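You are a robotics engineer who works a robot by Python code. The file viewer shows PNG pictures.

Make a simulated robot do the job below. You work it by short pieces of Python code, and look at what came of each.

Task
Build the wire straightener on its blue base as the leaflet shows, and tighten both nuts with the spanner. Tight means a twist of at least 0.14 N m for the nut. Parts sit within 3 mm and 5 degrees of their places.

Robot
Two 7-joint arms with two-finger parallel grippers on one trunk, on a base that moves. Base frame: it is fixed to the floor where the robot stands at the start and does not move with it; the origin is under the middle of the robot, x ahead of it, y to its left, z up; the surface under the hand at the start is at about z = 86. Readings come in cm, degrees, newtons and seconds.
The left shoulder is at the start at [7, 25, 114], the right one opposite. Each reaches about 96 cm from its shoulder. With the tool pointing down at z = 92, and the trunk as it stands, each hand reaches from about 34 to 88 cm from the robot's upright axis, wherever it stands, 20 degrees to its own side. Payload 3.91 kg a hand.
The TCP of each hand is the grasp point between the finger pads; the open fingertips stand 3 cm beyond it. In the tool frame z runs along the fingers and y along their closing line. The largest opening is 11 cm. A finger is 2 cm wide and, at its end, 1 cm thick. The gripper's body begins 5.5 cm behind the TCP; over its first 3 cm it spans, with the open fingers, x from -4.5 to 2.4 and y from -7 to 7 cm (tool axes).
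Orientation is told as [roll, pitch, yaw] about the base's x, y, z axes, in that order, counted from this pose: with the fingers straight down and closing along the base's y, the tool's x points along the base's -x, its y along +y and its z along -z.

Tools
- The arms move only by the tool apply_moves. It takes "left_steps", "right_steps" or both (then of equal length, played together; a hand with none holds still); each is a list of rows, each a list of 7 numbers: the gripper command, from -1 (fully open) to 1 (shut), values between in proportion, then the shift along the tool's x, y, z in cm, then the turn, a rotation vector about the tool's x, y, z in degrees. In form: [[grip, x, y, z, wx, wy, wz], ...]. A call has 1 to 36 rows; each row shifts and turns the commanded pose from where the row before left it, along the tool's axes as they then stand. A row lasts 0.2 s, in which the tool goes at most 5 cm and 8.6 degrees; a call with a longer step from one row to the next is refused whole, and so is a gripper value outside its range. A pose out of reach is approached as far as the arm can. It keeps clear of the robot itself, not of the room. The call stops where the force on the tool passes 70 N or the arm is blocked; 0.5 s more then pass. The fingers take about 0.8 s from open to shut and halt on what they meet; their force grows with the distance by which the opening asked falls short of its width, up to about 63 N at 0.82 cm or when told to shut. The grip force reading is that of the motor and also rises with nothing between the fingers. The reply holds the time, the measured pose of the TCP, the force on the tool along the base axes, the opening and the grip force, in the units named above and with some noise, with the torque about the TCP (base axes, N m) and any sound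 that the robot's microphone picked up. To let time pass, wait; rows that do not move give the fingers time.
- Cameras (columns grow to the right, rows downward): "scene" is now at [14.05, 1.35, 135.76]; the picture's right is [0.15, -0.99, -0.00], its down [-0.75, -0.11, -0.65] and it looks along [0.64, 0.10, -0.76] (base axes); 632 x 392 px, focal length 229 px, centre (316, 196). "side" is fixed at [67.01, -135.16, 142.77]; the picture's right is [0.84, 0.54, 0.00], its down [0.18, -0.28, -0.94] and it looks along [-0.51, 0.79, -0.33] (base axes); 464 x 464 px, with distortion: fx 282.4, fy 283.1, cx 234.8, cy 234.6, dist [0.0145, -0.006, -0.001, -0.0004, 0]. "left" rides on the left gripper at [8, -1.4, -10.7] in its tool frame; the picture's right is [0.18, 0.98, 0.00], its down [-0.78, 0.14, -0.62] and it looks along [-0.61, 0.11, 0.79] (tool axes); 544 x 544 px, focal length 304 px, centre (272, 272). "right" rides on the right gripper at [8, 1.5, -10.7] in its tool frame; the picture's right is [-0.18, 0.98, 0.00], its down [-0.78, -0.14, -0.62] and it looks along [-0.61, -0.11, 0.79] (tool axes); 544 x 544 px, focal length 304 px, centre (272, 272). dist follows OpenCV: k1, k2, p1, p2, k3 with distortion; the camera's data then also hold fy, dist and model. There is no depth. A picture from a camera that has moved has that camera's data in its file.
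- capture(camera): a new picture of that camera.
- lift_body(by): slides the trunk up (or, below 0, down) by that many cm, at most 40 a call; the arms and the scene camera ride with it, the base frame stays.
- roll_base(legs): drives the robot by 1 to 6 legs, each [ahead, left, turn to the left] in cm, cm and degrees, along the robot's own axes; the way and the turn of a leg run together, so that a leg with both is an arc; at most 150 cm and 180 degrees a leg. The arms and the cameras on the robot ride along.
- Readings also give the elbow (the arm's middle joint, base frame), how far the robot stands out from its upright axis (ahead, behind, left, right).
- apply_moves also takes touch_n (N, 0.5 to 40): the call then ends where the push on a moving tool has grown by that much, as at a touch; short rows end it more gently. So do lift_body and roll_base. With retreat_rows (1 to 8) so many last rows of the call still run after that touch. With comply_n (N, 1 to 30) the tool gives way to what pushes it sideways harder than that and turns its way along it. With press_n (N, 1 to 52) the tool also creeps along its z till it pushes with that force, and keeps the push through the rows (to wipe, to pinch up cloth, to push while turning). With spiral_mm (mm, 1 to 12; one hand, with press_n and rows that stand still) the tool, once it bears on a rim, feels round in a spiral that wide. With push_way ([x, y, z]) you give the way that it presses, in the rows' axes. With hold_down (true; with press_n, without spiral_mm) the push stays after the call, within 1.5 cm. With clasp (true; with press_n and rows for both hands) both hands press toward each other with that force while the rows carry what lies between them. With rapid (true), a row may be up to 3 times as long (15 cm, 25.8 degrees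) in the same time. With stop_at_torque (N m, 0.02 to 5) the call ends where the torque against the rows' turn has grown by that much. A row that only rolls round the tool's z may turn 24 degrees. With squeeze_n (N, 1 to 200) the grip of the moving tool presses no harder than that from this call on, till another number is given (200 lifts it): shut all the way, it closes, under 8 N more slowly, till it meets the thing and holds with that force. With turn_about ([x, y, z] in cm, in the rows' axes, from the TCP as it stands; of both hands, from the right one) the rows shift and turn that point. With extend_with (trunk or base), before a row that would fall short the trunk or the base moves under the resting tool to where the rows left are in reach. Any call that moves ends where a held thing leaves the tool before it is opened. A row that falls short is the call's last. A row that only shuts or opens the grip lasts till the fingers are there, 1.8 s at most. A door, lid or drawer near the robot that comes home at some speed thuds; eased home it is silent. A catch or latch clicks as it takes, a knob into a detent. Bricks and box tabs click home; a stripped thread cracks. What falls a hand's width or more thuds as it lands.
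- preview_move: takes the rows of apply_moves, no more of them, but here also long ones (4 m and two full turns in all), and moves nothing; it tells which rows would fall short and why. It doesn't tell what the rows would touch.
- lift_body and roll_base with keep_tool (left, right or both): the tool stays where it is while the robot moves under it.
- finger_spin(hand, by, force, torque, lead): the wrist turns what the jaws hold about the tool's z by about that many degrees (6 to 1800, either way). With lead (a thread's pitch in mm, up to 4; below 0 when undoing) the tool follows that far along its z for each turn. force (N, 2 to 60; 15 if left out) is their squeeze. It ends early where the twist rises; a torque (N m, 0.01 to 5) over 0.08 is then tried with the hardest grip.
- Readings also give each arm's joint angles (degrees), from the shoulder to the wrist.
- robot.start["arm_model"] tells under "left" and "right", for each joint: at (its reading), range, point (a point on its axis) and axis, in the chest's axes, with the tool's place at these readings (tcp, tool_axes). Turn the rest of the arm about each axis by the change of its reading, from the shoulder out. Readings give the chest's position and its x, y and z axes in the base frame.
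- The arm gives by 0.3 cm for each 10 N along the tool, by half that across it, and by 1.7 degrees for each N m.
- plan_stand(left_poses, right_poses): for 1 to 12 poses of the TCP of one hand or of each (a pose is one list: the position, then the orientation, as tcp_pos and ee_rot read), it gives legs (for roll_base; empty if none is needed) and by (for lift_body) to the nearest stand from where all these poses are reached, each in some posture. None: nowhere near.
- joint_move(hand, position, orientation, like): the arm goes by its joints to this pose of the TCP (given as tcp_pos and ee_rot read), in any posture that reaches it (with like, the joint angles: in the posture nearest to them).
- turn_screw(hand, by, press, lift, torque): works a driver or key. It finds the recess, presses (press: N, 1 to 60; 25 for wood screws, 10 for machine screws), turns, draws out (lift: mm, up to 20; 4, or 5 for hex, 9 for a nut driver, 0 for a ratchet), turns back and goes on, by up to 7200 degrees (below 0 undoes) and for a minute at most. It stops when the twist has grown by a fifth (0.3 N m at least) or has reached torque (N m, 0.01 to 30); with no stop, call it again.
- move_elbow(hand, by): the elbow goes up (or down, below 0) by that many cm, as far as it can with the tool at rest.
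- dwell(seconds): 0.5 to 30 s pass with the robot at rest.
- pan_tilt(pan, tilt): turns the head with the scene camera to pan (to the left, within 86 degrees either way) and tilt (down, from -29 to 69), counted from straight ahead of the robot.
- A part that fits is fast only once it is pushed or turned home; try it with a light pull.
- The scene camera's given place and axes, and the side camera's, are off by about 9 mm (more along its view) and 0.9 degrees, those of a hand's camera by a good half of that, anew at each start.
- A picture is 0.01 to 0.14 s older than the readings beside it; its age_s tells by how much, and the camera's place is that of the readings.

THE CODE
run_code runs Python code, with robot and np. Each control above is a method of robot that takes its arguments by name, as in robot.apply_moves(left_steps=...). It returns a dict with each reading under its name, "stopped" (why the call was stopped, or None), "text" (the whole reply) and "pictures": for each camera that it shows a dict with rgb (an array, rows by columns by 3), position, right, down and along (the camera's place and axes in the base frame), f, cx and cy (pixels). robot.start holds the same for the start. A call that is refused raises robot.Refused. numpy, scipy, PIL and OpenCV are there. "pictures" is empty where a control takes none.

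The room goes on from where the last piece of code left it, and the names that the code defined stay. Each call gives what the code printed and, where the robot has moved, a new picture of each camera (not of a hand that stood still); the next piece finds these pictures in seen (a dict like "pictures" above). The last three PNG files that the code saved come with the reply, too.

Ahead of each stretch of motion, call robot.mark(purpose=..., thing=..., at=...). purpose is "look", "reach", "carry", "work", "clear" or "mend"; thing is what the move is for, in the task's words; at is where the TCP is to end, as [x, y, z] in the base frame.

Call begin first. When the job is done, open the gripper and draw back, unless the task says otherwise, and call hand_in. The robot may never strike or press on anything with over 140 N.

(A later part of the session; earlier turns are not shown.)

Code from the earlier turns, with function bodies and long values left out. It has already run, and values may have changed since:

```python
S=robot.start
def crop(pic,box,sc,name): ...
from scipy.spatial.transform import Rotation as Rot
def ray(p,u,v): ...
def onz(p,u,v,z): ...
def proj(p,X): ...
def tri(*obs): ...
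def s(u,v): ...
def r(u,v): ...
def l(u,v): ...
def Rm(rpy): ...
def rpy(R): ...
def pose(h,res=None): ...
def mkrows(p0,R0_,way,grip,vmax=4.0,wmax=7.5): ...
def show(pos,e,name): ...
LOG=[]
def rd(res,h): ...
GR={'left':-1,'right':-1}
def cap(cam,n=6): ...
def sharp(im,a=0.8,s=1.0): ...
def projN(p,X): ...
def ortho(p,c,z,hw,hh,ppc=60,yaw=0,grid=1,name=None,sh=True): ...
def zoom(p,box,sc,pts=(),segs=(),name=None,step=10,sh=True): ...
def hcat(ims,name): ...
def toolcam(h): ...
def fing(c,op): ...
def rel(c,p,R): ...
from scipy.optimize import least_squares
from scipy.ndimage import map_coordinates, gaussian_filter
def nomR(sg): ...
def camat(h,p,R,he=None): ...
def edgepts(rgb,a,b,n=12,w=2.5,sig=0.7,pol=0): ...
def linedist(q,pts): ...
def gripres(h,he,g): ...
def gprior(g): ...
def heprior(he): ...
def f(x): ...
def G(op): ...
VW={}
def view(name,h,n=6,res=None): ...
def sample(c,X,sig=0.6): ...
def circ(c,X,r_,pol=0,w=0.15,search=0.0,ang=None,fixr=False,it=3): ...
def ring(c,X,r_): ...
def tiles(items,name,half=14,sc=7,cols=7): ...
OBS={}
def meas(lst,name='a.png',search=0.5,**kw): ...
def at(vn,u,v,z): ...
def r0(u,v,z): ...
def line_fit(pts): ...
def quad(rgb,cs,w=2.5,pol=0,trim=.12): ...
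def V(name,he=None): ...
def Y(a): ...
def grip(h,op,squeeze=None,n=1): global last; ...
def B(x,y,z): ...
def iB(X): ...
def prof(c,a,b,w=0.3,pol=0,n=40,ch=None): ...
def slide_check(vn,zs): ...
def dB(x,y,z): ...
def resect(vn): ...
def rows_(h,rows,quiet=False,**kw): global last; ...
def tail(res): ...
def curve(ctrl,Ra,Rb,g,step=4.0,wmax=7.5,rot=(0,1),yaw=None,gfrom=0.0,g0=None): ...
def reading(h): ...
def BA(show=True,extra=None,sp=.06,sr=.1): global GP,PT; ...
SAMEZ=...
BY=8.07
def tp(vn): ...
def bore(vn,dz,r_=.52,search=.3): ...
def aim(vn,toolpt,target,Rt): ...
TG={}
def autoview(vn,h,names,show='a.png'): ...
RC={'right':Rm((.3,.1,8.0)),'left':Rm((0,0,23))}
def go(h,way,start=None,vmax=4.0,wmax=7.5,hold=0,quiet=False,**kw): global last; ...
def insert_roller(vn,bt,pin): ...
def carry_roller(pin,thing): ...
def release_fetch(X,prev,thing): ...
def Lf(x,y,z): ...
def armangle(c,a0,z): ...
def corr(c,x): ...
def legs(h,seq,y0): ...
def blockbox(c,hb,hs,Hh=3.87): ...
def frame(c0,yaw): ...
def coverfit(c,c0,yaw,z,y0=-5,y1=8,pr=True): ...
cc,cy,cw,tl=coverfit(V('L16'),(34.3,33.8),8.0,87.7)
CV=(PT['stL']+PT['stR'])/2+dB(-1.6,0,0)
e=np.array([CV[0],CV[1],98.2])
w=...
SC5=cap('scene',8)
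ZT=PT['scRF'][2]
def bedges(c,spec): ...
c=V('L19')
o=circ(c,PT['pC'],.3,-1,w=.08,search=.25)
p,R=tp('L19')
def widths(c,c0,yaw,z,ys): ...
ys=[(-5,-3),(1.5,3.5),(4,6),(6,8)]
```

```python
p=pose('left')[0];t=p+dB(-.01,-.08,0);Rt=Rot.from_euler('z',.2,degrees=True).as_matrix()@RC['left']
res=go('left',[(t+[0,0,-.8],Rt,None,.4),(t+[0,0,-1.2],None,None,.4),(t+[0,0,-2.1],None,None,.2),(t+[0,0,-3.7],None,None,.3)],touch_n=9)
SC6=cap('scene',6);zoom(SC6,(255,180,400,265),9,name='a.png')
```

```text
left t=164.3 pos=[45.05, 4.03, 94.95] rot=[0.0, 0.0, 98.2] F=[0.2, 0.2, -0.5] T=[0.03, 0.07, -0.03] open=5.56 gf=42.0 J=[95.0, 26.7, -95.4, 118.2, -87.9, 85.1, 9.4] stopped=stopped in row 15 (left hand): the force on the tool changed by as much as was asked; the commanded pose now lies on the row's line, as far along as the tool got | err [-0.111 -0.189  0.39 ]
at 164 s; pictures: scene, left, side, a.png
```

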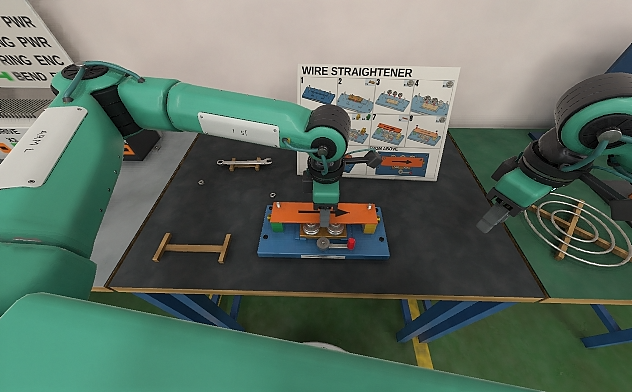

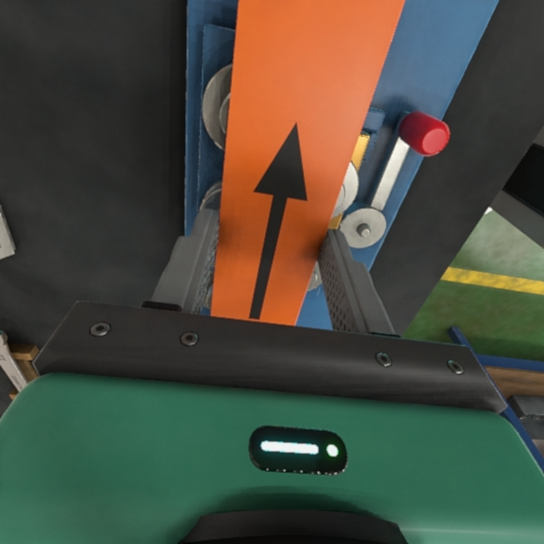

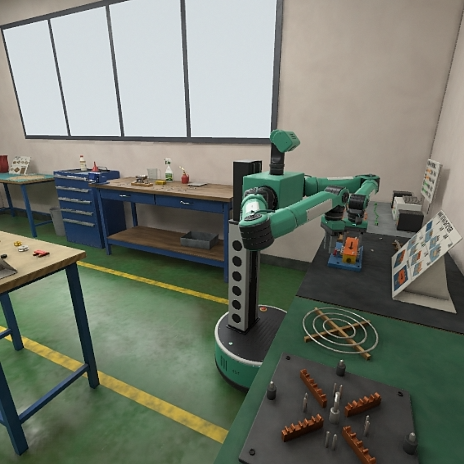

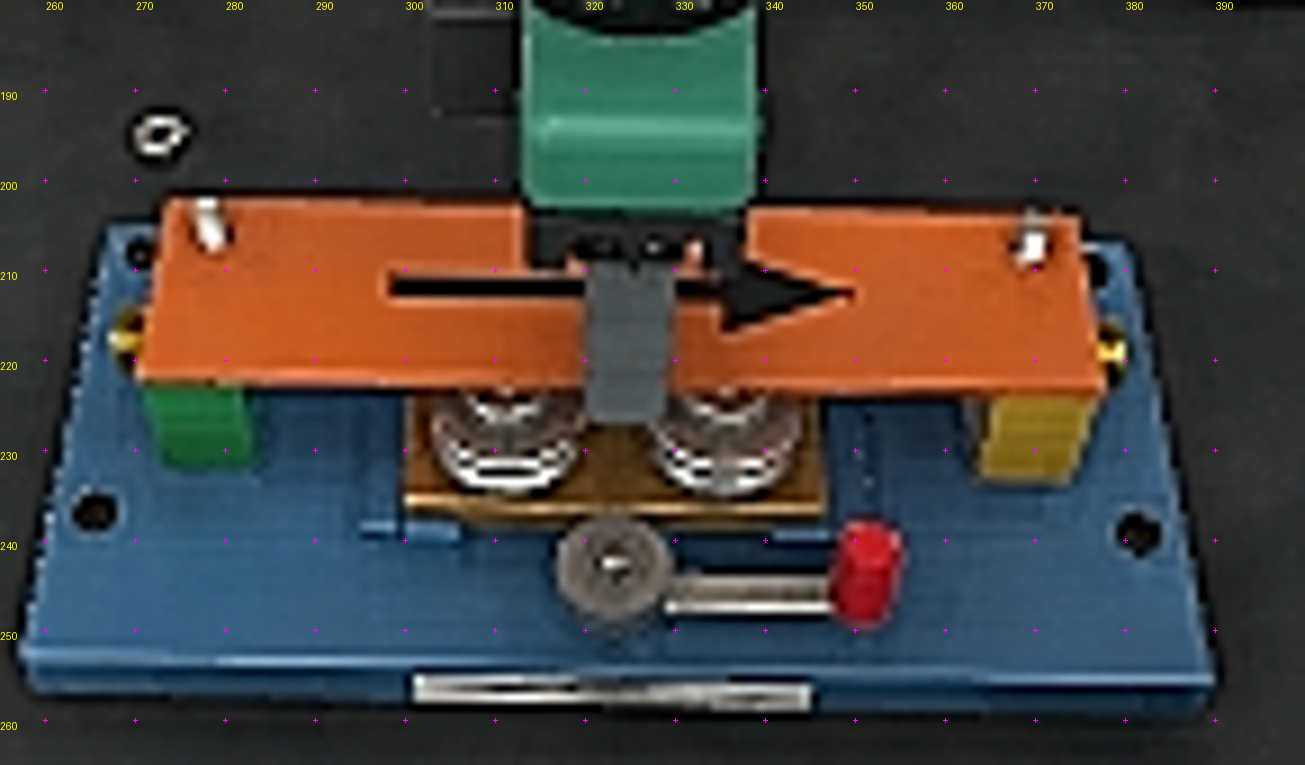

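```python
def hexpts(X,a,ap=.65): 
    th=np.radians(a+30+60*np.arange(7));return np.array(X)+ap/np.cos(np.pi/6)*np.stack([np.cos(th),np.sin(th),0*th],1)
def hexfit(c,X,pol=-1,ap=.65,ang=None,ch=None,w=.16):
    X=np.array(X,float);th=np.radians(np.arange(0,360,4.) if ang is None else np.array(ang,float));U=np.stack([np.cos(th),np.sin(th),0*th],1);rr=np.arange(ap-w+.05,ap+w+.07,.004)
    I=gaussian_filter(sample(c,X+rr[:,None,None]*U),(4,0,0),mode='nearest');g=np.gradient(I,axis=0);g=pol*g.sum(2) if ch is None else g@np.array(ch,float)
    E=X+rr[g.argmax(0)][:,None]*U;best=None
    for a0 in (0,15,30,45):
        def f(x):
            n=np.radians(x[2]+60*np.arange(6));d=(E[:,:2]-x[:2])@np.stack([np.cos(n),np.sin(n)]);return np.r_[d.max(1)-x[3],(x[:2]-X[:2])*2]
        o=least_squares(f,[X[0],X[1],a0,ap],loss='cauchy',f_scale=.015)
        if best is None or o.cost<best.cost: best=o
    x=best.x;return np.array([x[0],x[1],X[2]]),x[2]%60,x[3],np.median(np.abs(best.fun))
ZN=ZT-2+.65;T=[];NUT={}
for k,vn in (('nutB','L1'),('nutB','L2'),('nutA','L14')):
    c=V(vn);X=onz(c,*OBS[(k,vn)],ZN);h=hexfit(c,X);print(k,vn,X,h);NUT[k]=h;T.append((k,c,OBS[(k,vn)],[projN(c,hexpts(h[0],h[1],h[2]))]))
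tiles(T,'a.png',half=28,sc=7);print(ZN,PT['nutB'])
```

```text
nutB L1 [53.162 19.997 86.744] (array([53.158, 19.994, 86.744]), np.float64(3.8024825766000276), np.float64(0.6680477496869398), np.float64(0.0083811144184891))
nutB L2 [53.135 20.01  86.744] (array([53.136, 20.014, 86.744]), np.float64(4.689555537055458), np.float64(0.6619086583106173), np.float64(0.004699124946250077))
nutA L14 [54.584 42.561 86.744] (array([54.583, 42.563, 86.744]), np.float64(20.941317939159852), np.float64(0.6575342148584414), np.float64(0.002526971136539158))
86.74418352435168 [53.202 19.971 86.588]
at 164 s; pictures: a.png
```

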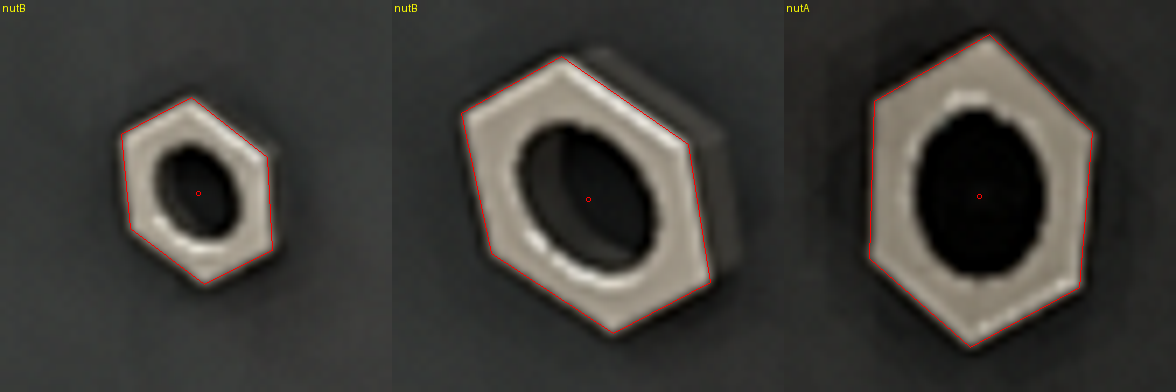

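```python
p,R=pose('left')
robot.mark(purpose='clear',thing='orange cover',at=(p+[0,0,3]).round(1).tolist())
go('left',[(p,None,G(6.8)),(p,None,G(6.8)),(p+[0,0,1.2],None,None,1.5),(p+[0,0,3.2],None,None,3)],start='tg',quiet=True)
p=TG['left'][0];e=np.array([53.17,20.0,91.3])
robot.mark(purpose='reach',thing='first nut',at=[53.2,20.0,89.2])
go('left',curve([p,p+[1,3,2],e+[0,0,11],e+[0,0,7],e],None,None,G(2.8),yaw=(98.3,94.3),step=3),start='tg',hold=3)
view('L20','left');c=V('L20')
o=circ(c,[53.17,20,86.67],.4,1,w=.1,search=.4);h=hexfit(c,o['X']);print(o['X'],o['r'],h);OBS[('nutB','L20')]=o['uv']
print(tri((V('L2'),*OBS[('nutB','L2')]),(c,*o['uv'])))
zoom(c,(220,160,330,270),8,segs=[projN(c,hexpts(h[0],h[1],h[2]))],name='a.png')
```

```text
left t=168.3 pos=[53.47, 20.08, 91.24] rot=[0.0, 0.1, 94.3] F=[0.3, -0.1, 0.6] T=[-0.01, 0.02, -0.01] open=2.83 gf=0.0 J=[89.9, 46.8, -96.3, 111.9, -92.6, 84.1, -20.5] stopped=None | err [ 0.3   0.08 -0.06]
[53.256 19.763 86.67 ] 0.3971961406320039 (array([53.26 , 19.755, 86.67 ]), np.float64(4.944634487613186), np.float64(0.6619021332069374), np.float64(0.00946428545360184))
(array([53.243, 19.91 , 86.423]), [0.03, 0.03])
at 168 s; pictures: scene, left, side, a.png
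```

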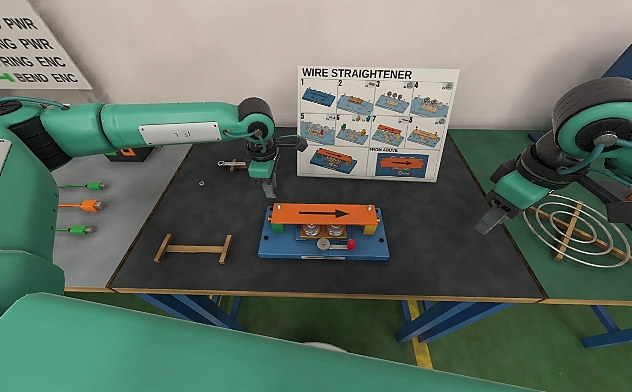

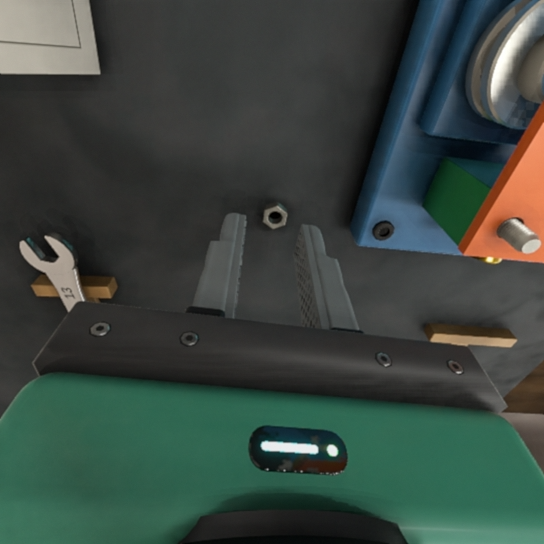

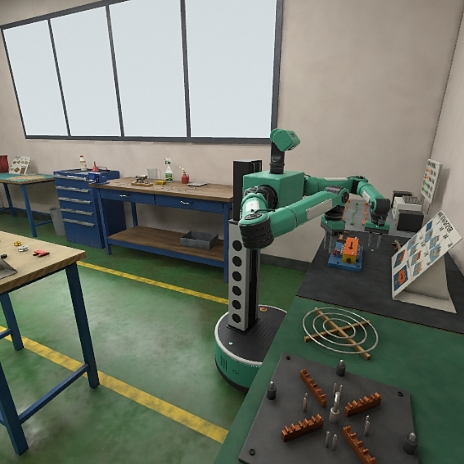

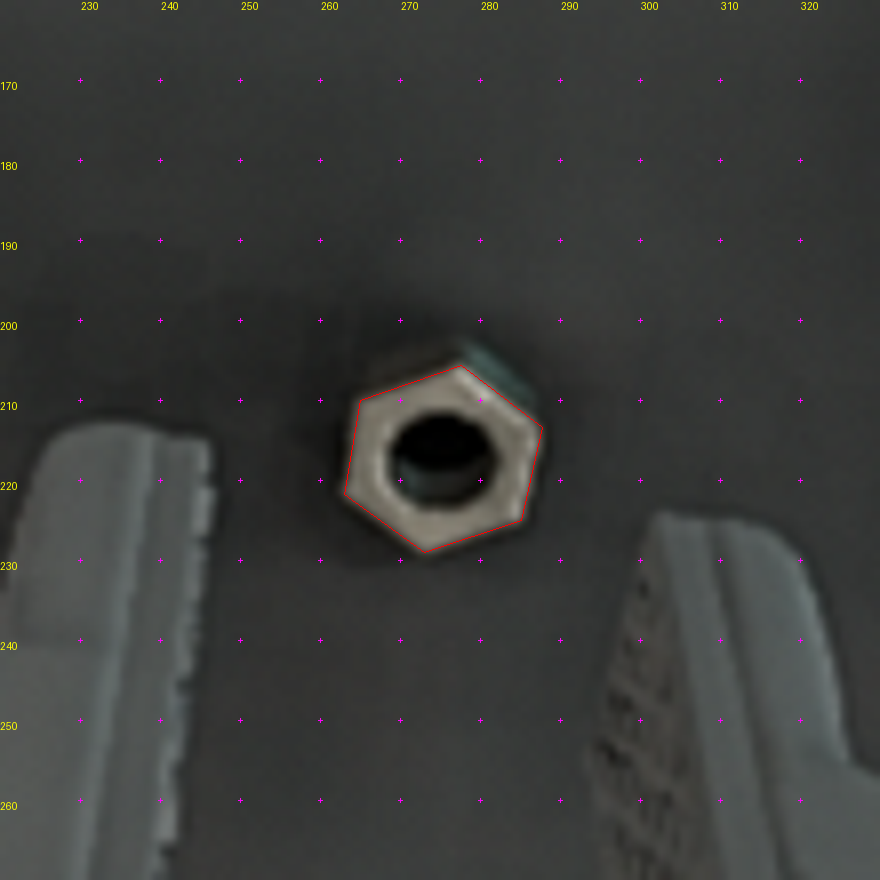

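```python
meas([('scLB','L20',B(2.13,13.7,ZT),.6,1),('stL','L20',PT['stL'],.31,-1)],search=.35,w=.08,name='c.png')
for key in [('scRB','R15'),('scRF','R15')]: OBS.pop(key,None)
for k in ('sL2','sR2'): SAMEZ[4].append(k)
BA(show=False)
BO=np.array([*(PT['pL'][:2]+PT['pM'][:2]+PT['pR'][:2])/3,0]);ZT=PT['scRF'][2]
print(VW['L20']['dv']);
for k in ('nutB','nutA','stL','stR','scLB','scRF','pC','yelB','cvR'): print(k,PT[k])
p,R=tp('L20');print(R.T@(PT['nutB']-p))
```

```text
scLB L20 [47.561 18.364 88.094] 0.612 0.014 48
stL L20 [45.382 15.133 93.709] 0.299 0.005 48
HE [ 0.409 -0.171 -0.538 -0.632  0.338 -0.018] [ 0.325 -0.19   0.519 -0.3   -0.068  0.155] 
sd [0.027 0.017 0.111 0.051 0.074 0.058 0.025 0.016 0.11  0.048 0.07  0.06 ] 
GP [ 2.362 -6.416  2.506  4.574  0.967  3.005  5.573] 75.82420796502831
[-0.021  0.072  0.121  0.017  0.011 -0.005]
nutB [53.201 19.955 86.555]
nutA [54.57  42.55  86.552]
stL [45.212 15.249 93.705]
stR [48.244 -6.089 93.684]
scLB [47.461 18.501 88.082]
scRF [42.808 -9.789 88.091]
pC [39.098  3.503 89.723]
yelB [47.53  42.187 89.932]
cvR [34.182 22.902 87.722]
[0.171 0.261 4.806]
at 168 s; pictures: c.png
```

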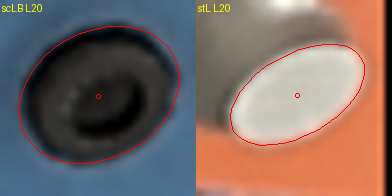

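```python
p0=pose('left')[0];d=PT['nutB']-p;t=p0+[d[0],d[1],d[2]+2.47]
res=go('left',[(t+[0,0,1.2],None,None,.7),(t+[0,0,.4],None,None,.4),(t,None,None,.2)],hold=2,touch_n=4)
view('L21','left');c=V('L21');p,R=tp('L21')
for dz in (2.45,2.55):
    o=circ(c,p+R@[0,0,dz],.4,1,w=.1,search=.3);h=hexfit(c,o['X']);print(dz,R.T@(o['X']-p),o['r'],h)
meas([('scLB','L21',PT['scLB'],.6,1),('nutB','L21',o['X'],.4,1)],search=.3,w=.08,name='c.png');p,R=resect('L21');print(R.T@(PT['nutB']-p))
```

```text
left t=170.3 pos=[53.09, 20.03, 88.93] rot=[0.0, 0.1, 94.3] F=[0.3, 0.1, -0.1] T=[0.0, 0.02, -0.03] open=2.83 gf=0.1 J=[87.8, 46.5, -97.2, 111.9, -94.9, 82.3, -19.8] stopped=None | err [-0.132  0.147  0.026]
2.45 [ 0.025 -0.062  2.45 ] 0.4039588826667465 (array([53.156, 20.004, 86.48 ]), np.float64(4.875188398869332), np.float64(0.6748457647140265), np.float64(0.009407752840037198))
2.55 [-0.035 -0.051  2.55 ] 0.4071587206456513 (array([53.139, 20.063, 86.38 ]), np.float64(4.929108084921429), np.float64(0.6798763424926196), np.float64(0.010178537182042147))
scLB L21 [47.481 18.518 88.082] 0.621 0.016 48
nutB L21 [53.138 20.065 86.38 ] 0.407 0.006 48
L21 dv [ 0.048 -0.069  0.103  0.001 -0.008  0.043] rms px 0.04
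[ 0.007 -0.062  2.479]
at 170 s; pictures: scene, left, side, c.png
```

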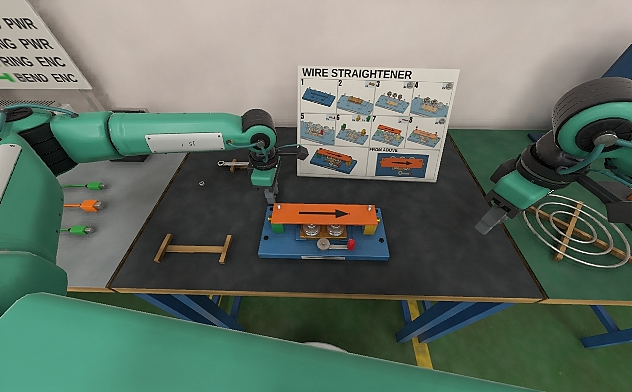

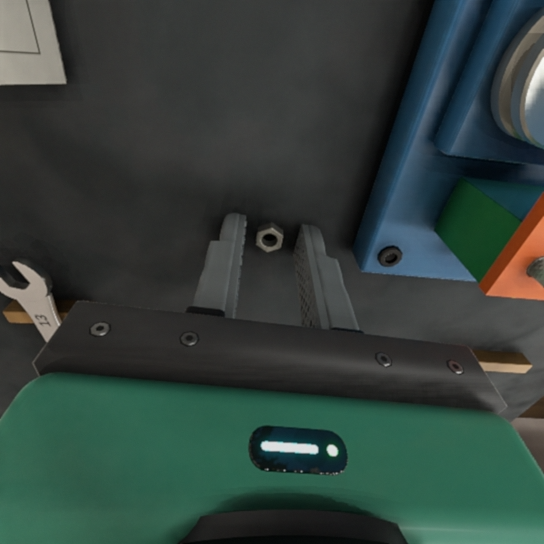

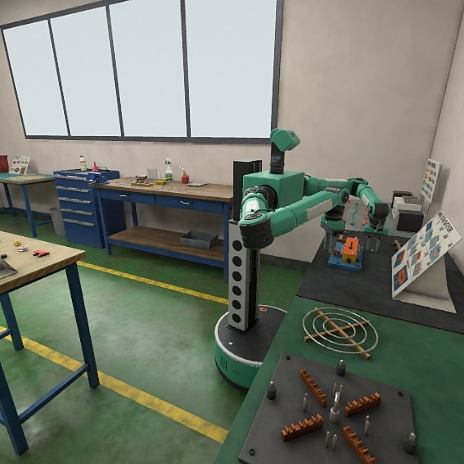

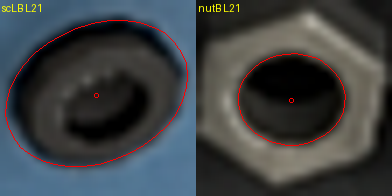

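```python
OBS.pop(('scLB','L21'));OBS.pop(('nutB','L21'))
grip('left',None,squeeze=20)
p,R=pose('left');e=np.array([*PT['stL'][:2],99.2])
robot.mark(purpose='carry',thing='first nut',at=[45.2,15.2,96.7])
go('left',curve([p,p+[0,0,10],p+[-2,-1,13],e+[1,.5,2],e],RC['left'],RC['left'],1,step=3),hold=3)
view('L22','left');c=V('L22');p,R=tp('L22')
zoom(c,(220,160,330,270),8,name='a.png')
```

```text
left t=171.8 pos=[53.11, 20.0, 88.96] rot=[-0.1, -0.2, 94.2] F=[-0.3, 0.9, 0.1] T=[-0.01, 0.02, -0.06] open=1.23 gf=22.2 J=[87.8, 46.4, -97.2, 111.9, -95.0, 82.4, -19.7] stopped=None
left t=173.8 pos=[45.04, 15.14, 99.17] rot=[-0.1, -0.2, 94.2] F=[-0.1, 0.4, 0.2] T=[-0.02, 0.02, 0.04] open=1.23 gf=22.6 J=[97.0, 44.0, -90.5, 125.1, -83.7, 90.8, -4.6] stopped=None | err [-0.172 -0.109 -0.03 ]
at 174 s; pictures: scene, left, side, a.png
```

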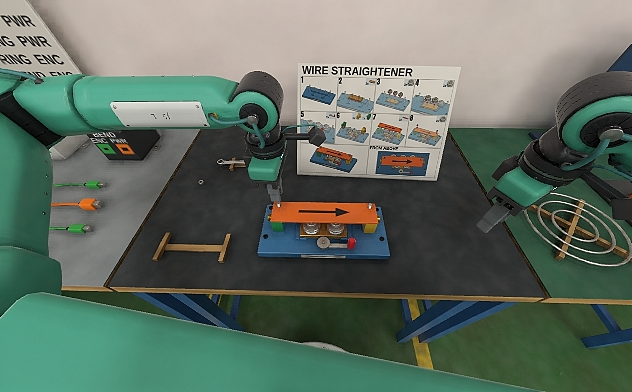

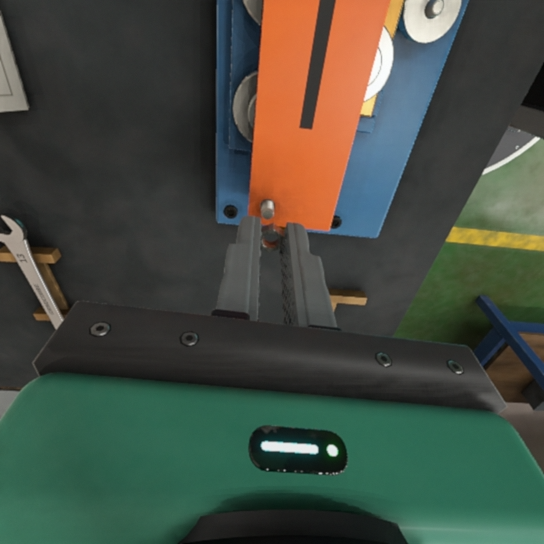

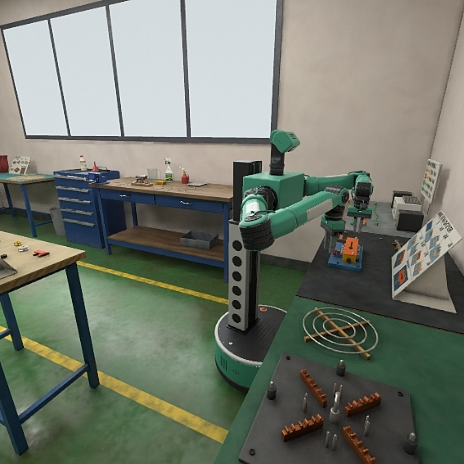

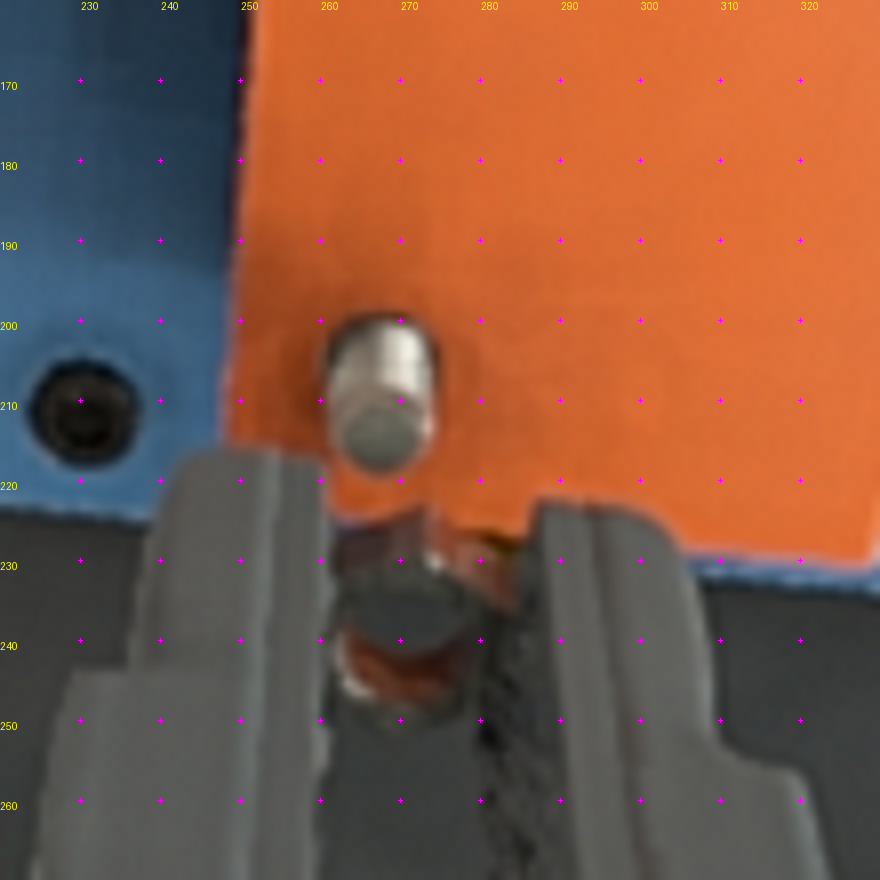

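```python
meas([('scLB','L22',PT['scLB'],.6,1),('pC','L22',PT['pC'],.29,-1)],search=.25,w=.07,name='c.png')
o=circ(c,PT['stL'],.31,0,w=.06,search=.25);print(o['X'],o['r']);OBS[('stL','L22')]=o['uv']
p,R=resect('L22');c=V('L22');print('stud in tool',R.T@(PT['stL']-p),R.T@(onz(c,*o['uv'],PT['stL'][2])-p))
def nutseg(c,p,R,x=0,y=0,z=2.48,h=.65):
    th=np.radians(60*np.arange(7));H=np.stack([x+.75*np.cos(th),y+.75*np.sin(th),0*th+z],1)
    th=np.radians(np.arange(0,361,15));C=np.stack([x+.4*np.cos(th),y+.4*np.sin(th),0*th+z],1)
    return [projN(c,p+H@R.T),projN(c,p+(H[[5,0,1]]+[0,0,h])@R.T),projN(c,p+C@R.T)]
im=np.clip((c['rgb']/255.)**.6*255,0,255).astype(np.uint8)
hcat([zoom(im,(245,195,300,260),12,step=0),zoom(im,(245,195,300,260),12,step=0,segs=nutseg(c,p,R)+[ring(c,PT['stL'],.31)])],'a.png')
```

```text
scLB L22 [47.466 18.508 88.082] 0.587 0.015 48
pC L22 [39.062  3.555 89.723] 0.238 0.009 46
[45.249 15.164 93.705] 0.35291954981000595
L22 dv [-0.039  0.063  0.049 -0.377 -0.243  0.344] rms px 0.27
stud in tool [-0.048 -0.184  5.515] [-0.015 -0.197  5.515]
at 174 s; pictures: c.png, a.png
```

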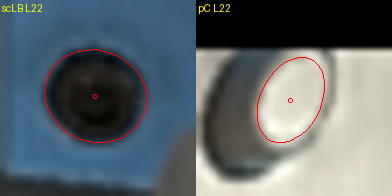

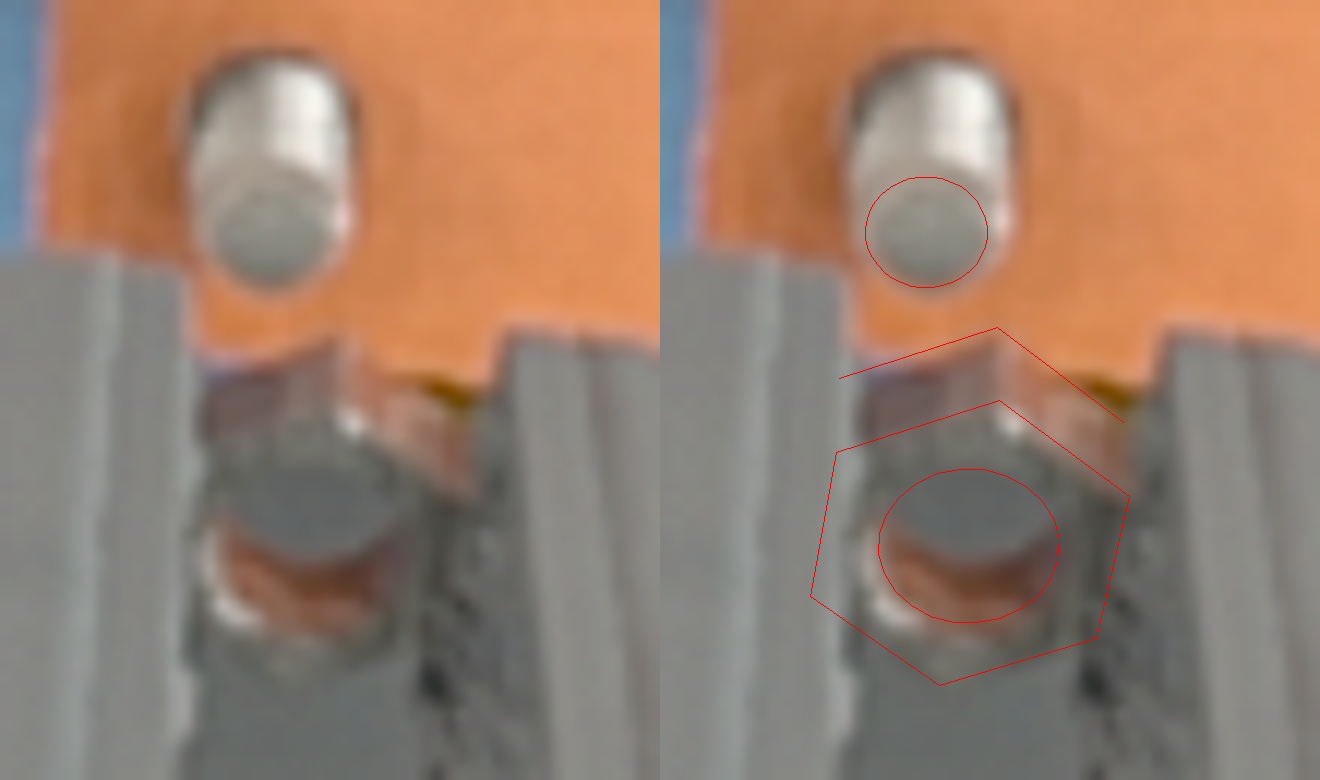

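```python
OBS.pop(('pC','L22'));OBS[('stL','L22')]=np.array([267.6,214.7]);p,R=resect('L22');d=PT['stL']-p;print(R.T@d,d)
p0=pose('left')[0];t=p0+[d[0],d[1],d[2]+3.08]
res=go('left',[(t+[0,0,1.3],None,None,.6),(t+[0,0,.45],None,None,.4),(t+[0,0,-.7],None,None,.13)],touch_n=4)
print(t)
view('L23','left');c=V('L23');p,R=tp('L23')
im=np.clip((c['rgb']/255.)**.6*255,0,255).astype(np.uint8)
hcat([zoom(im,(245,200,300,265),12,step=0),zoom(im,(245,200,300,265),12,step=0,segs=nutseg(c,p,R)+[ring(c,PT['stL'],.31)])],'a.png')
```

```text
L22 dv [ 0.011  0.051  0.    -0.193  0.071 -0.03 ] rms px 0.09
[-0.046 -0.163  5.465] [ 0.161  0.059 -5.465]
left t=177.5 pos=[45.28, 15.3, 96.11] rot=[0.1, -0.3, 94.3] F=[-4.9, -0.2, 0.1] T=[-0.02, 0.11, -0.02] open=1.23 gf=22.3 J=[93.9, 44.2, -92.4, 124.9, -87.6, 88.8, -5.1] stopped=stopped in row 14 (left hand): the force on the tool changed by as much as was asked; the commanded pose now lies on the row's line, as far along as the tool got | err [0.079 0.101 0.025]
[45.201 15.199 96.785]
at 177 s; pictures: scene, left, side, a.png
```

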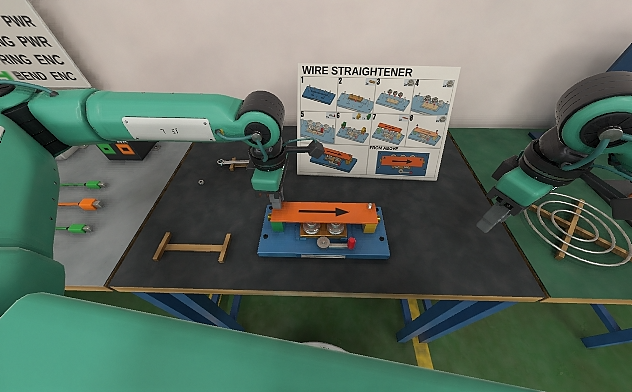

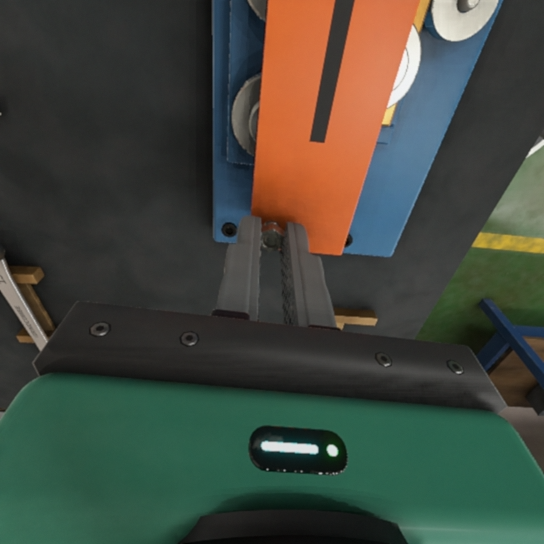

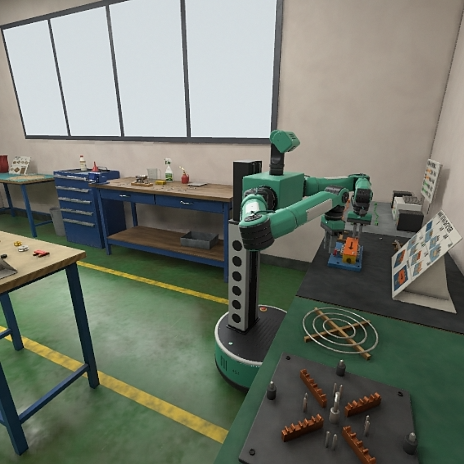

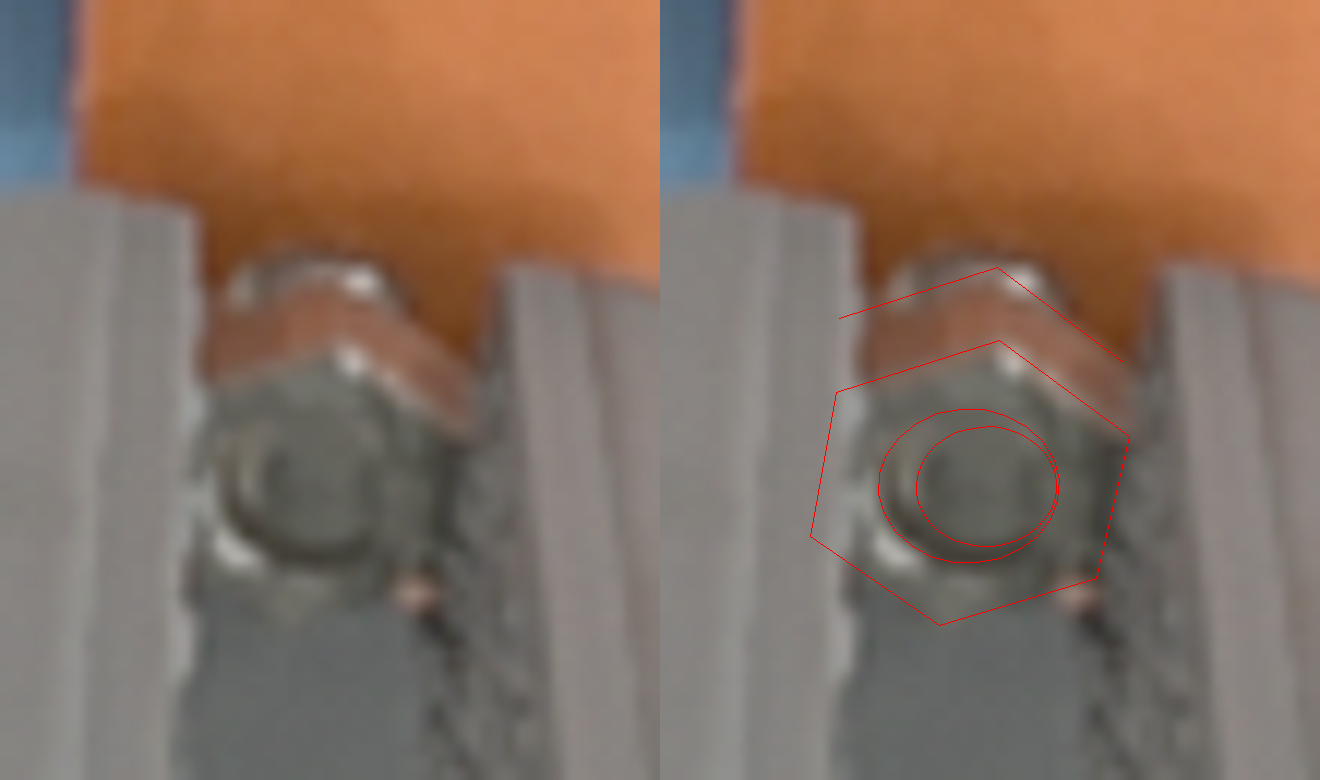

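```python
robot.mark(purpose='work',thing='first nut',at=[45.2,15.2,95.6])
d=RC['left'].T@np.array([-.07,0,0])
res=rows_('left',[[1,*d,0,0,0]]+[[1,0,0,0,0,0,0]]*4,press_n=3);tail(res)
```

```text
left t=178.7 pos=[45.19, 15.23, 96.0] rot=[0.0, -0.3, 94.3] F=[-3.4, -1.5, 2.4] T=[0.0, 0.03, 0.0] open=1.23 gf=22.8 J=[93.8, 44.3, -92.4, 125.1, -87.8, 88.7, -5.0] stopped=None
 ['left_mean force: [-2.3, -0.7, 2.11]', 'right_mean force: [0.3, 0.14, -0.02]']
at 179 s; pictures: scene, side
```

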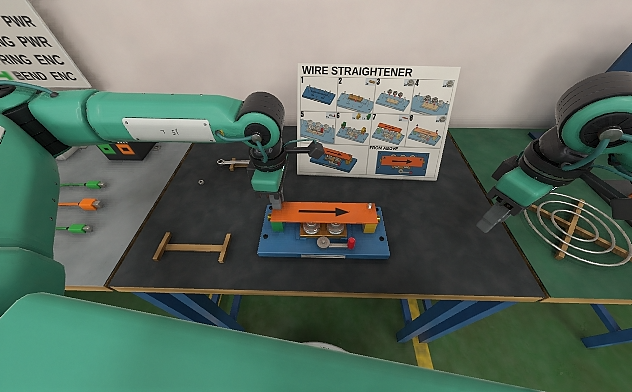

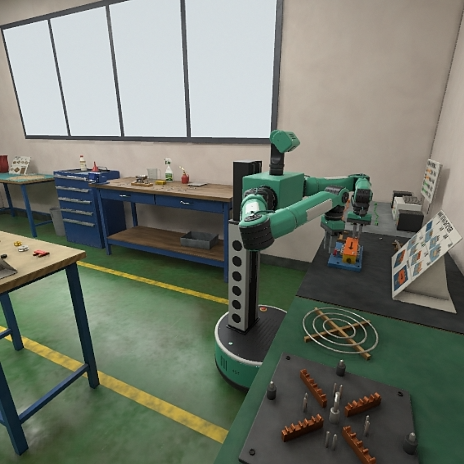

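```python
res=robot.finger_spin(hand='left',by=1500,force=15,torque=0.05,lead=1.25);last=res;LOG.append(res);print(res['text'])
```

```text
clock: 242.2
left_tcp_pos: [45.26, 15.19, 95.74]
left_ee_rot: [-0.3, -0.9, -46.6]
left_wrist_force: [1.1, -0.1, 0.7]
left_mean force: [-0.02, 0.35, -0.04]
left_ft_torque: [-0.04, -0.01, 0.0]
left_opening: 2.07
left_grasp_force: 0.0
left_joint angles: [73.6, 42.6, -69.9, 125.5, -95.2, 103.1, -146.6]
left_elbow: [36.58, 50.78, 105.79]
right_tcp_pos: [42.31, -27.13, 102.79]
right_ee_rot: [0.1, 0.0, 38.4]
right_wrist_force: [-0.1, -0.3, -0.2]
right_mean force: [0.18, 0.21, 0.1]
right_ft_torque: [-0.01, 0.01, 0.02]
right_opening: 3.64
right_grasp_force: 0.0
right_joint angles: [88.1, 63.3, -73.1, 130.8, -80.7, 101.9, -150.0]
right_elbow: [26.99, -59.76, 113.7]
trunk travel left (down, up): [-57.5, 36.5]
robot x, y, heading: [0.34, 0.04, 0.3]
stands out: [50.9, 29.0, 58.5, 67.3]
chest position: [0.45, -0.14, 113.97]
chest axes: [[1.0, 0.0, -0.0034], [0.0, 1.0, 0.0005], [0.0034, -0.0005, 1.0]]
head pan, tilt: [8.6, 49.2]
fingers rolled: 1220.0
strokes: 8
at 242 s; pictures: scene, left, side
```

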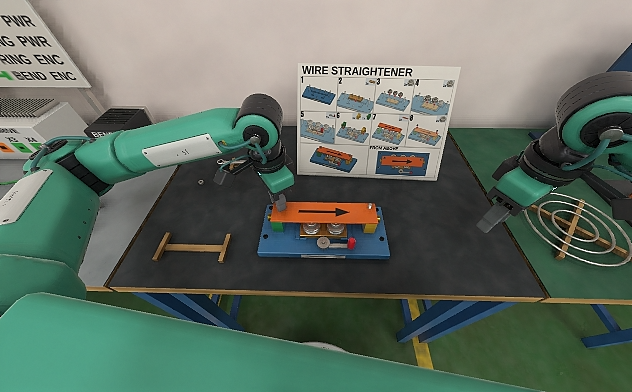

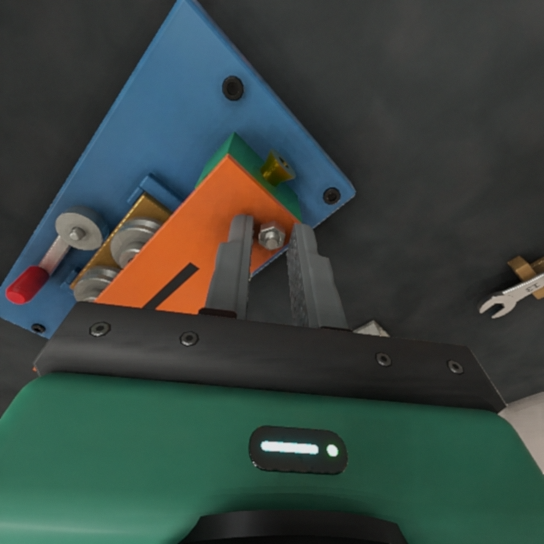

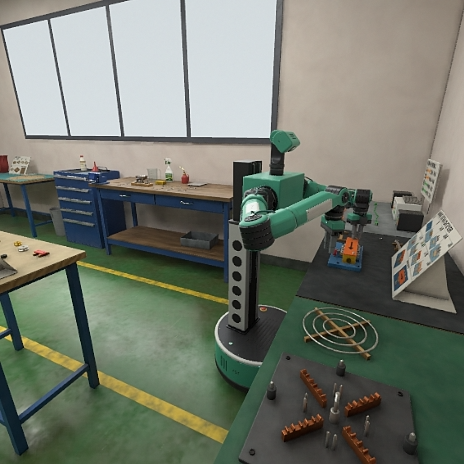

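```python
print(res['stopped'],[k for k in res if k not in S])
GR['left']=G(2.07);RC['left']=pose('left')[1]
autoview('L24','left',['scLF','scLB','pC'],show=None);c=V('L24')
im=np.clip((c['rgb']/255.)**.7*255,0,255).astype(np.uint8)
X=PT['stL']
hcat([zoom(im,(245,200,300,265),12,step=0),zoom(im,(245,200,300,265),12,step=0,segs=[ring(c,X,.31),projN(c,hexpts([X[0],X[1],93.05],43.4)),projN(c,hexpts([X[0],X[1],92.45],43.4))])],'a.png')
zoom(c,(180,120,370,260),6,name='b.png')
```

```text
None ['left_mean force', 'right_mean force', 'fingers rolled', 'strokes']
L24 dv [-0.038  0.065 -0.003 -0.304  0.14   0.029] rms px 0.17
at 242 s; pictures: a.png, b.png
```

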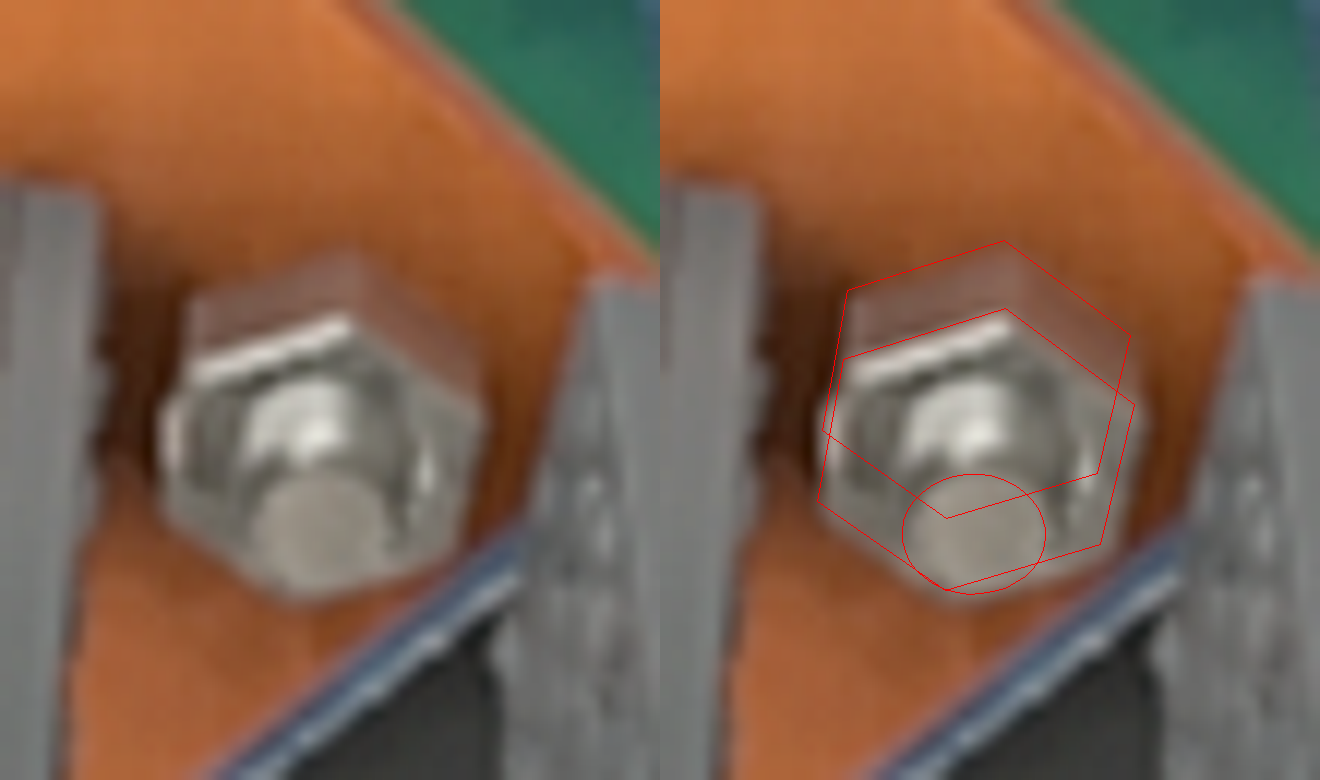

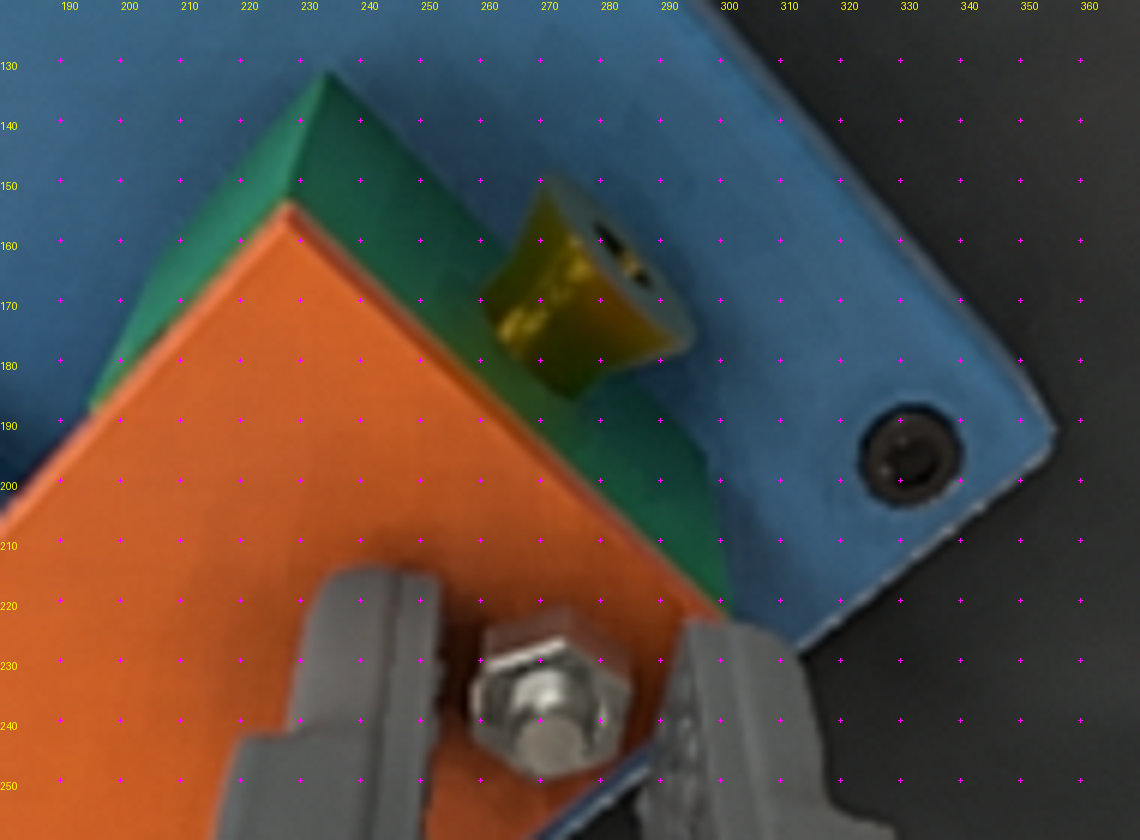

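```python
for z in (92.3,92.4,92.5): print(z,12.1+prof(c,B(-4.5,12.1,z),B(-3,12.1,z),ch=(-1,-.5,0),w=.25),-4.9-prof(c,B(-4.9,7,z),B(-4.9,11.5,z),ch=(-1,0,0),w=.25))
res=robot.finger_spin(hand='left',by=720,force=15,torque=0.05,lead=1.25);last=res;LOG.append(res);print(rd(res,'left'));tail(res)
```

```text
92.3 [12.275 12.275 12.275] [-4.935 -4.94  -4.935]
92.4 [12.305 12.305 12.305] [-4.95 -4.95 -4.95]
92.5 [12.165 12.165 12.165] [-4.96  -4.965 -4.96 ]
left t=270.8 pos=[45.26, 15.29, 95.73] rot=[0.4, 0.4, 152.6] F=[0.3, 0.4, 0.1] T=[0.0, 0.04, 0.0] open=2.13 gf=0.1 J=[66.4, 40.0, -61.5, 125.3, -98.0, 109.9, 52.0] stopped=the twist at the wrist rose to the torque asked for
fingers rolled: 208.0
strokes: 4
stopped: the twist at the wrist rose to the torque asked for ['left_mean force: [0.06, -0.1, -0.16]', 'right_mean force: [-0.06, 0.08, 0.08]']
at 271 s; pictures: scene, left, side
```

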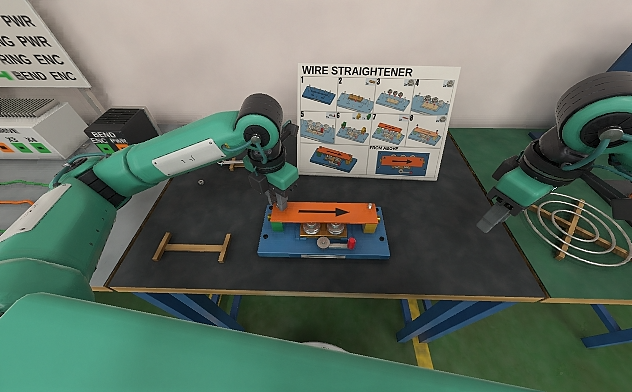

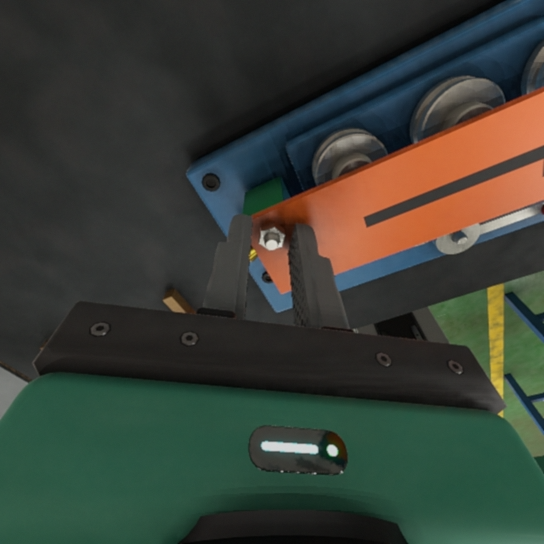

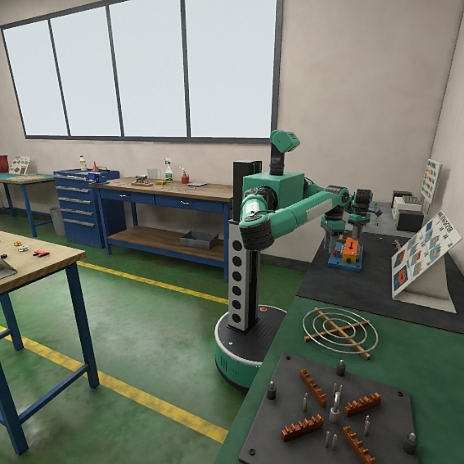

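```python
GR['left']=G(2.1);RC['left']=pose('left')[1];print(last['left_elbow'],last['chest position'])
autoview('L25','left',['scLB','pC'],show=None);c=V('L25')
X=PT['stL'].copy()
for z in (92.95,93.05):
    h=hexfit(c,[X[0],X[1],z],ch=(0,-1,-1.5),w=.13);print(h)
hcat([zoom(c,(245,205,300,270),12,step=0),zoom(c,(245,205,300,270),12,step=0,segs=[ring(c,X,.31),projN(c,hexpts(h[0],h[1],h[2]))])],'a.png')
```

```text
[36.69, 49.42, 102.17] [0.45, -0.15, 113.97]
L25 dv [-0.043  0.021  0.034 -0.006  0.028 -0.019] rms px 0.01
(array([45.101, 15.254, 92.95 ]), np.float64(3.6893616636425244), np.float64(0.6531087531646378), np.float64(0.014738592271496598))
(array([45.147, 15.243, 93.05 ]), np.float64(3.5598845530622216), np.float64(0.6443818073641557), np.float64(0.011723894974904059))
at 271 s; pictures: a.png
```

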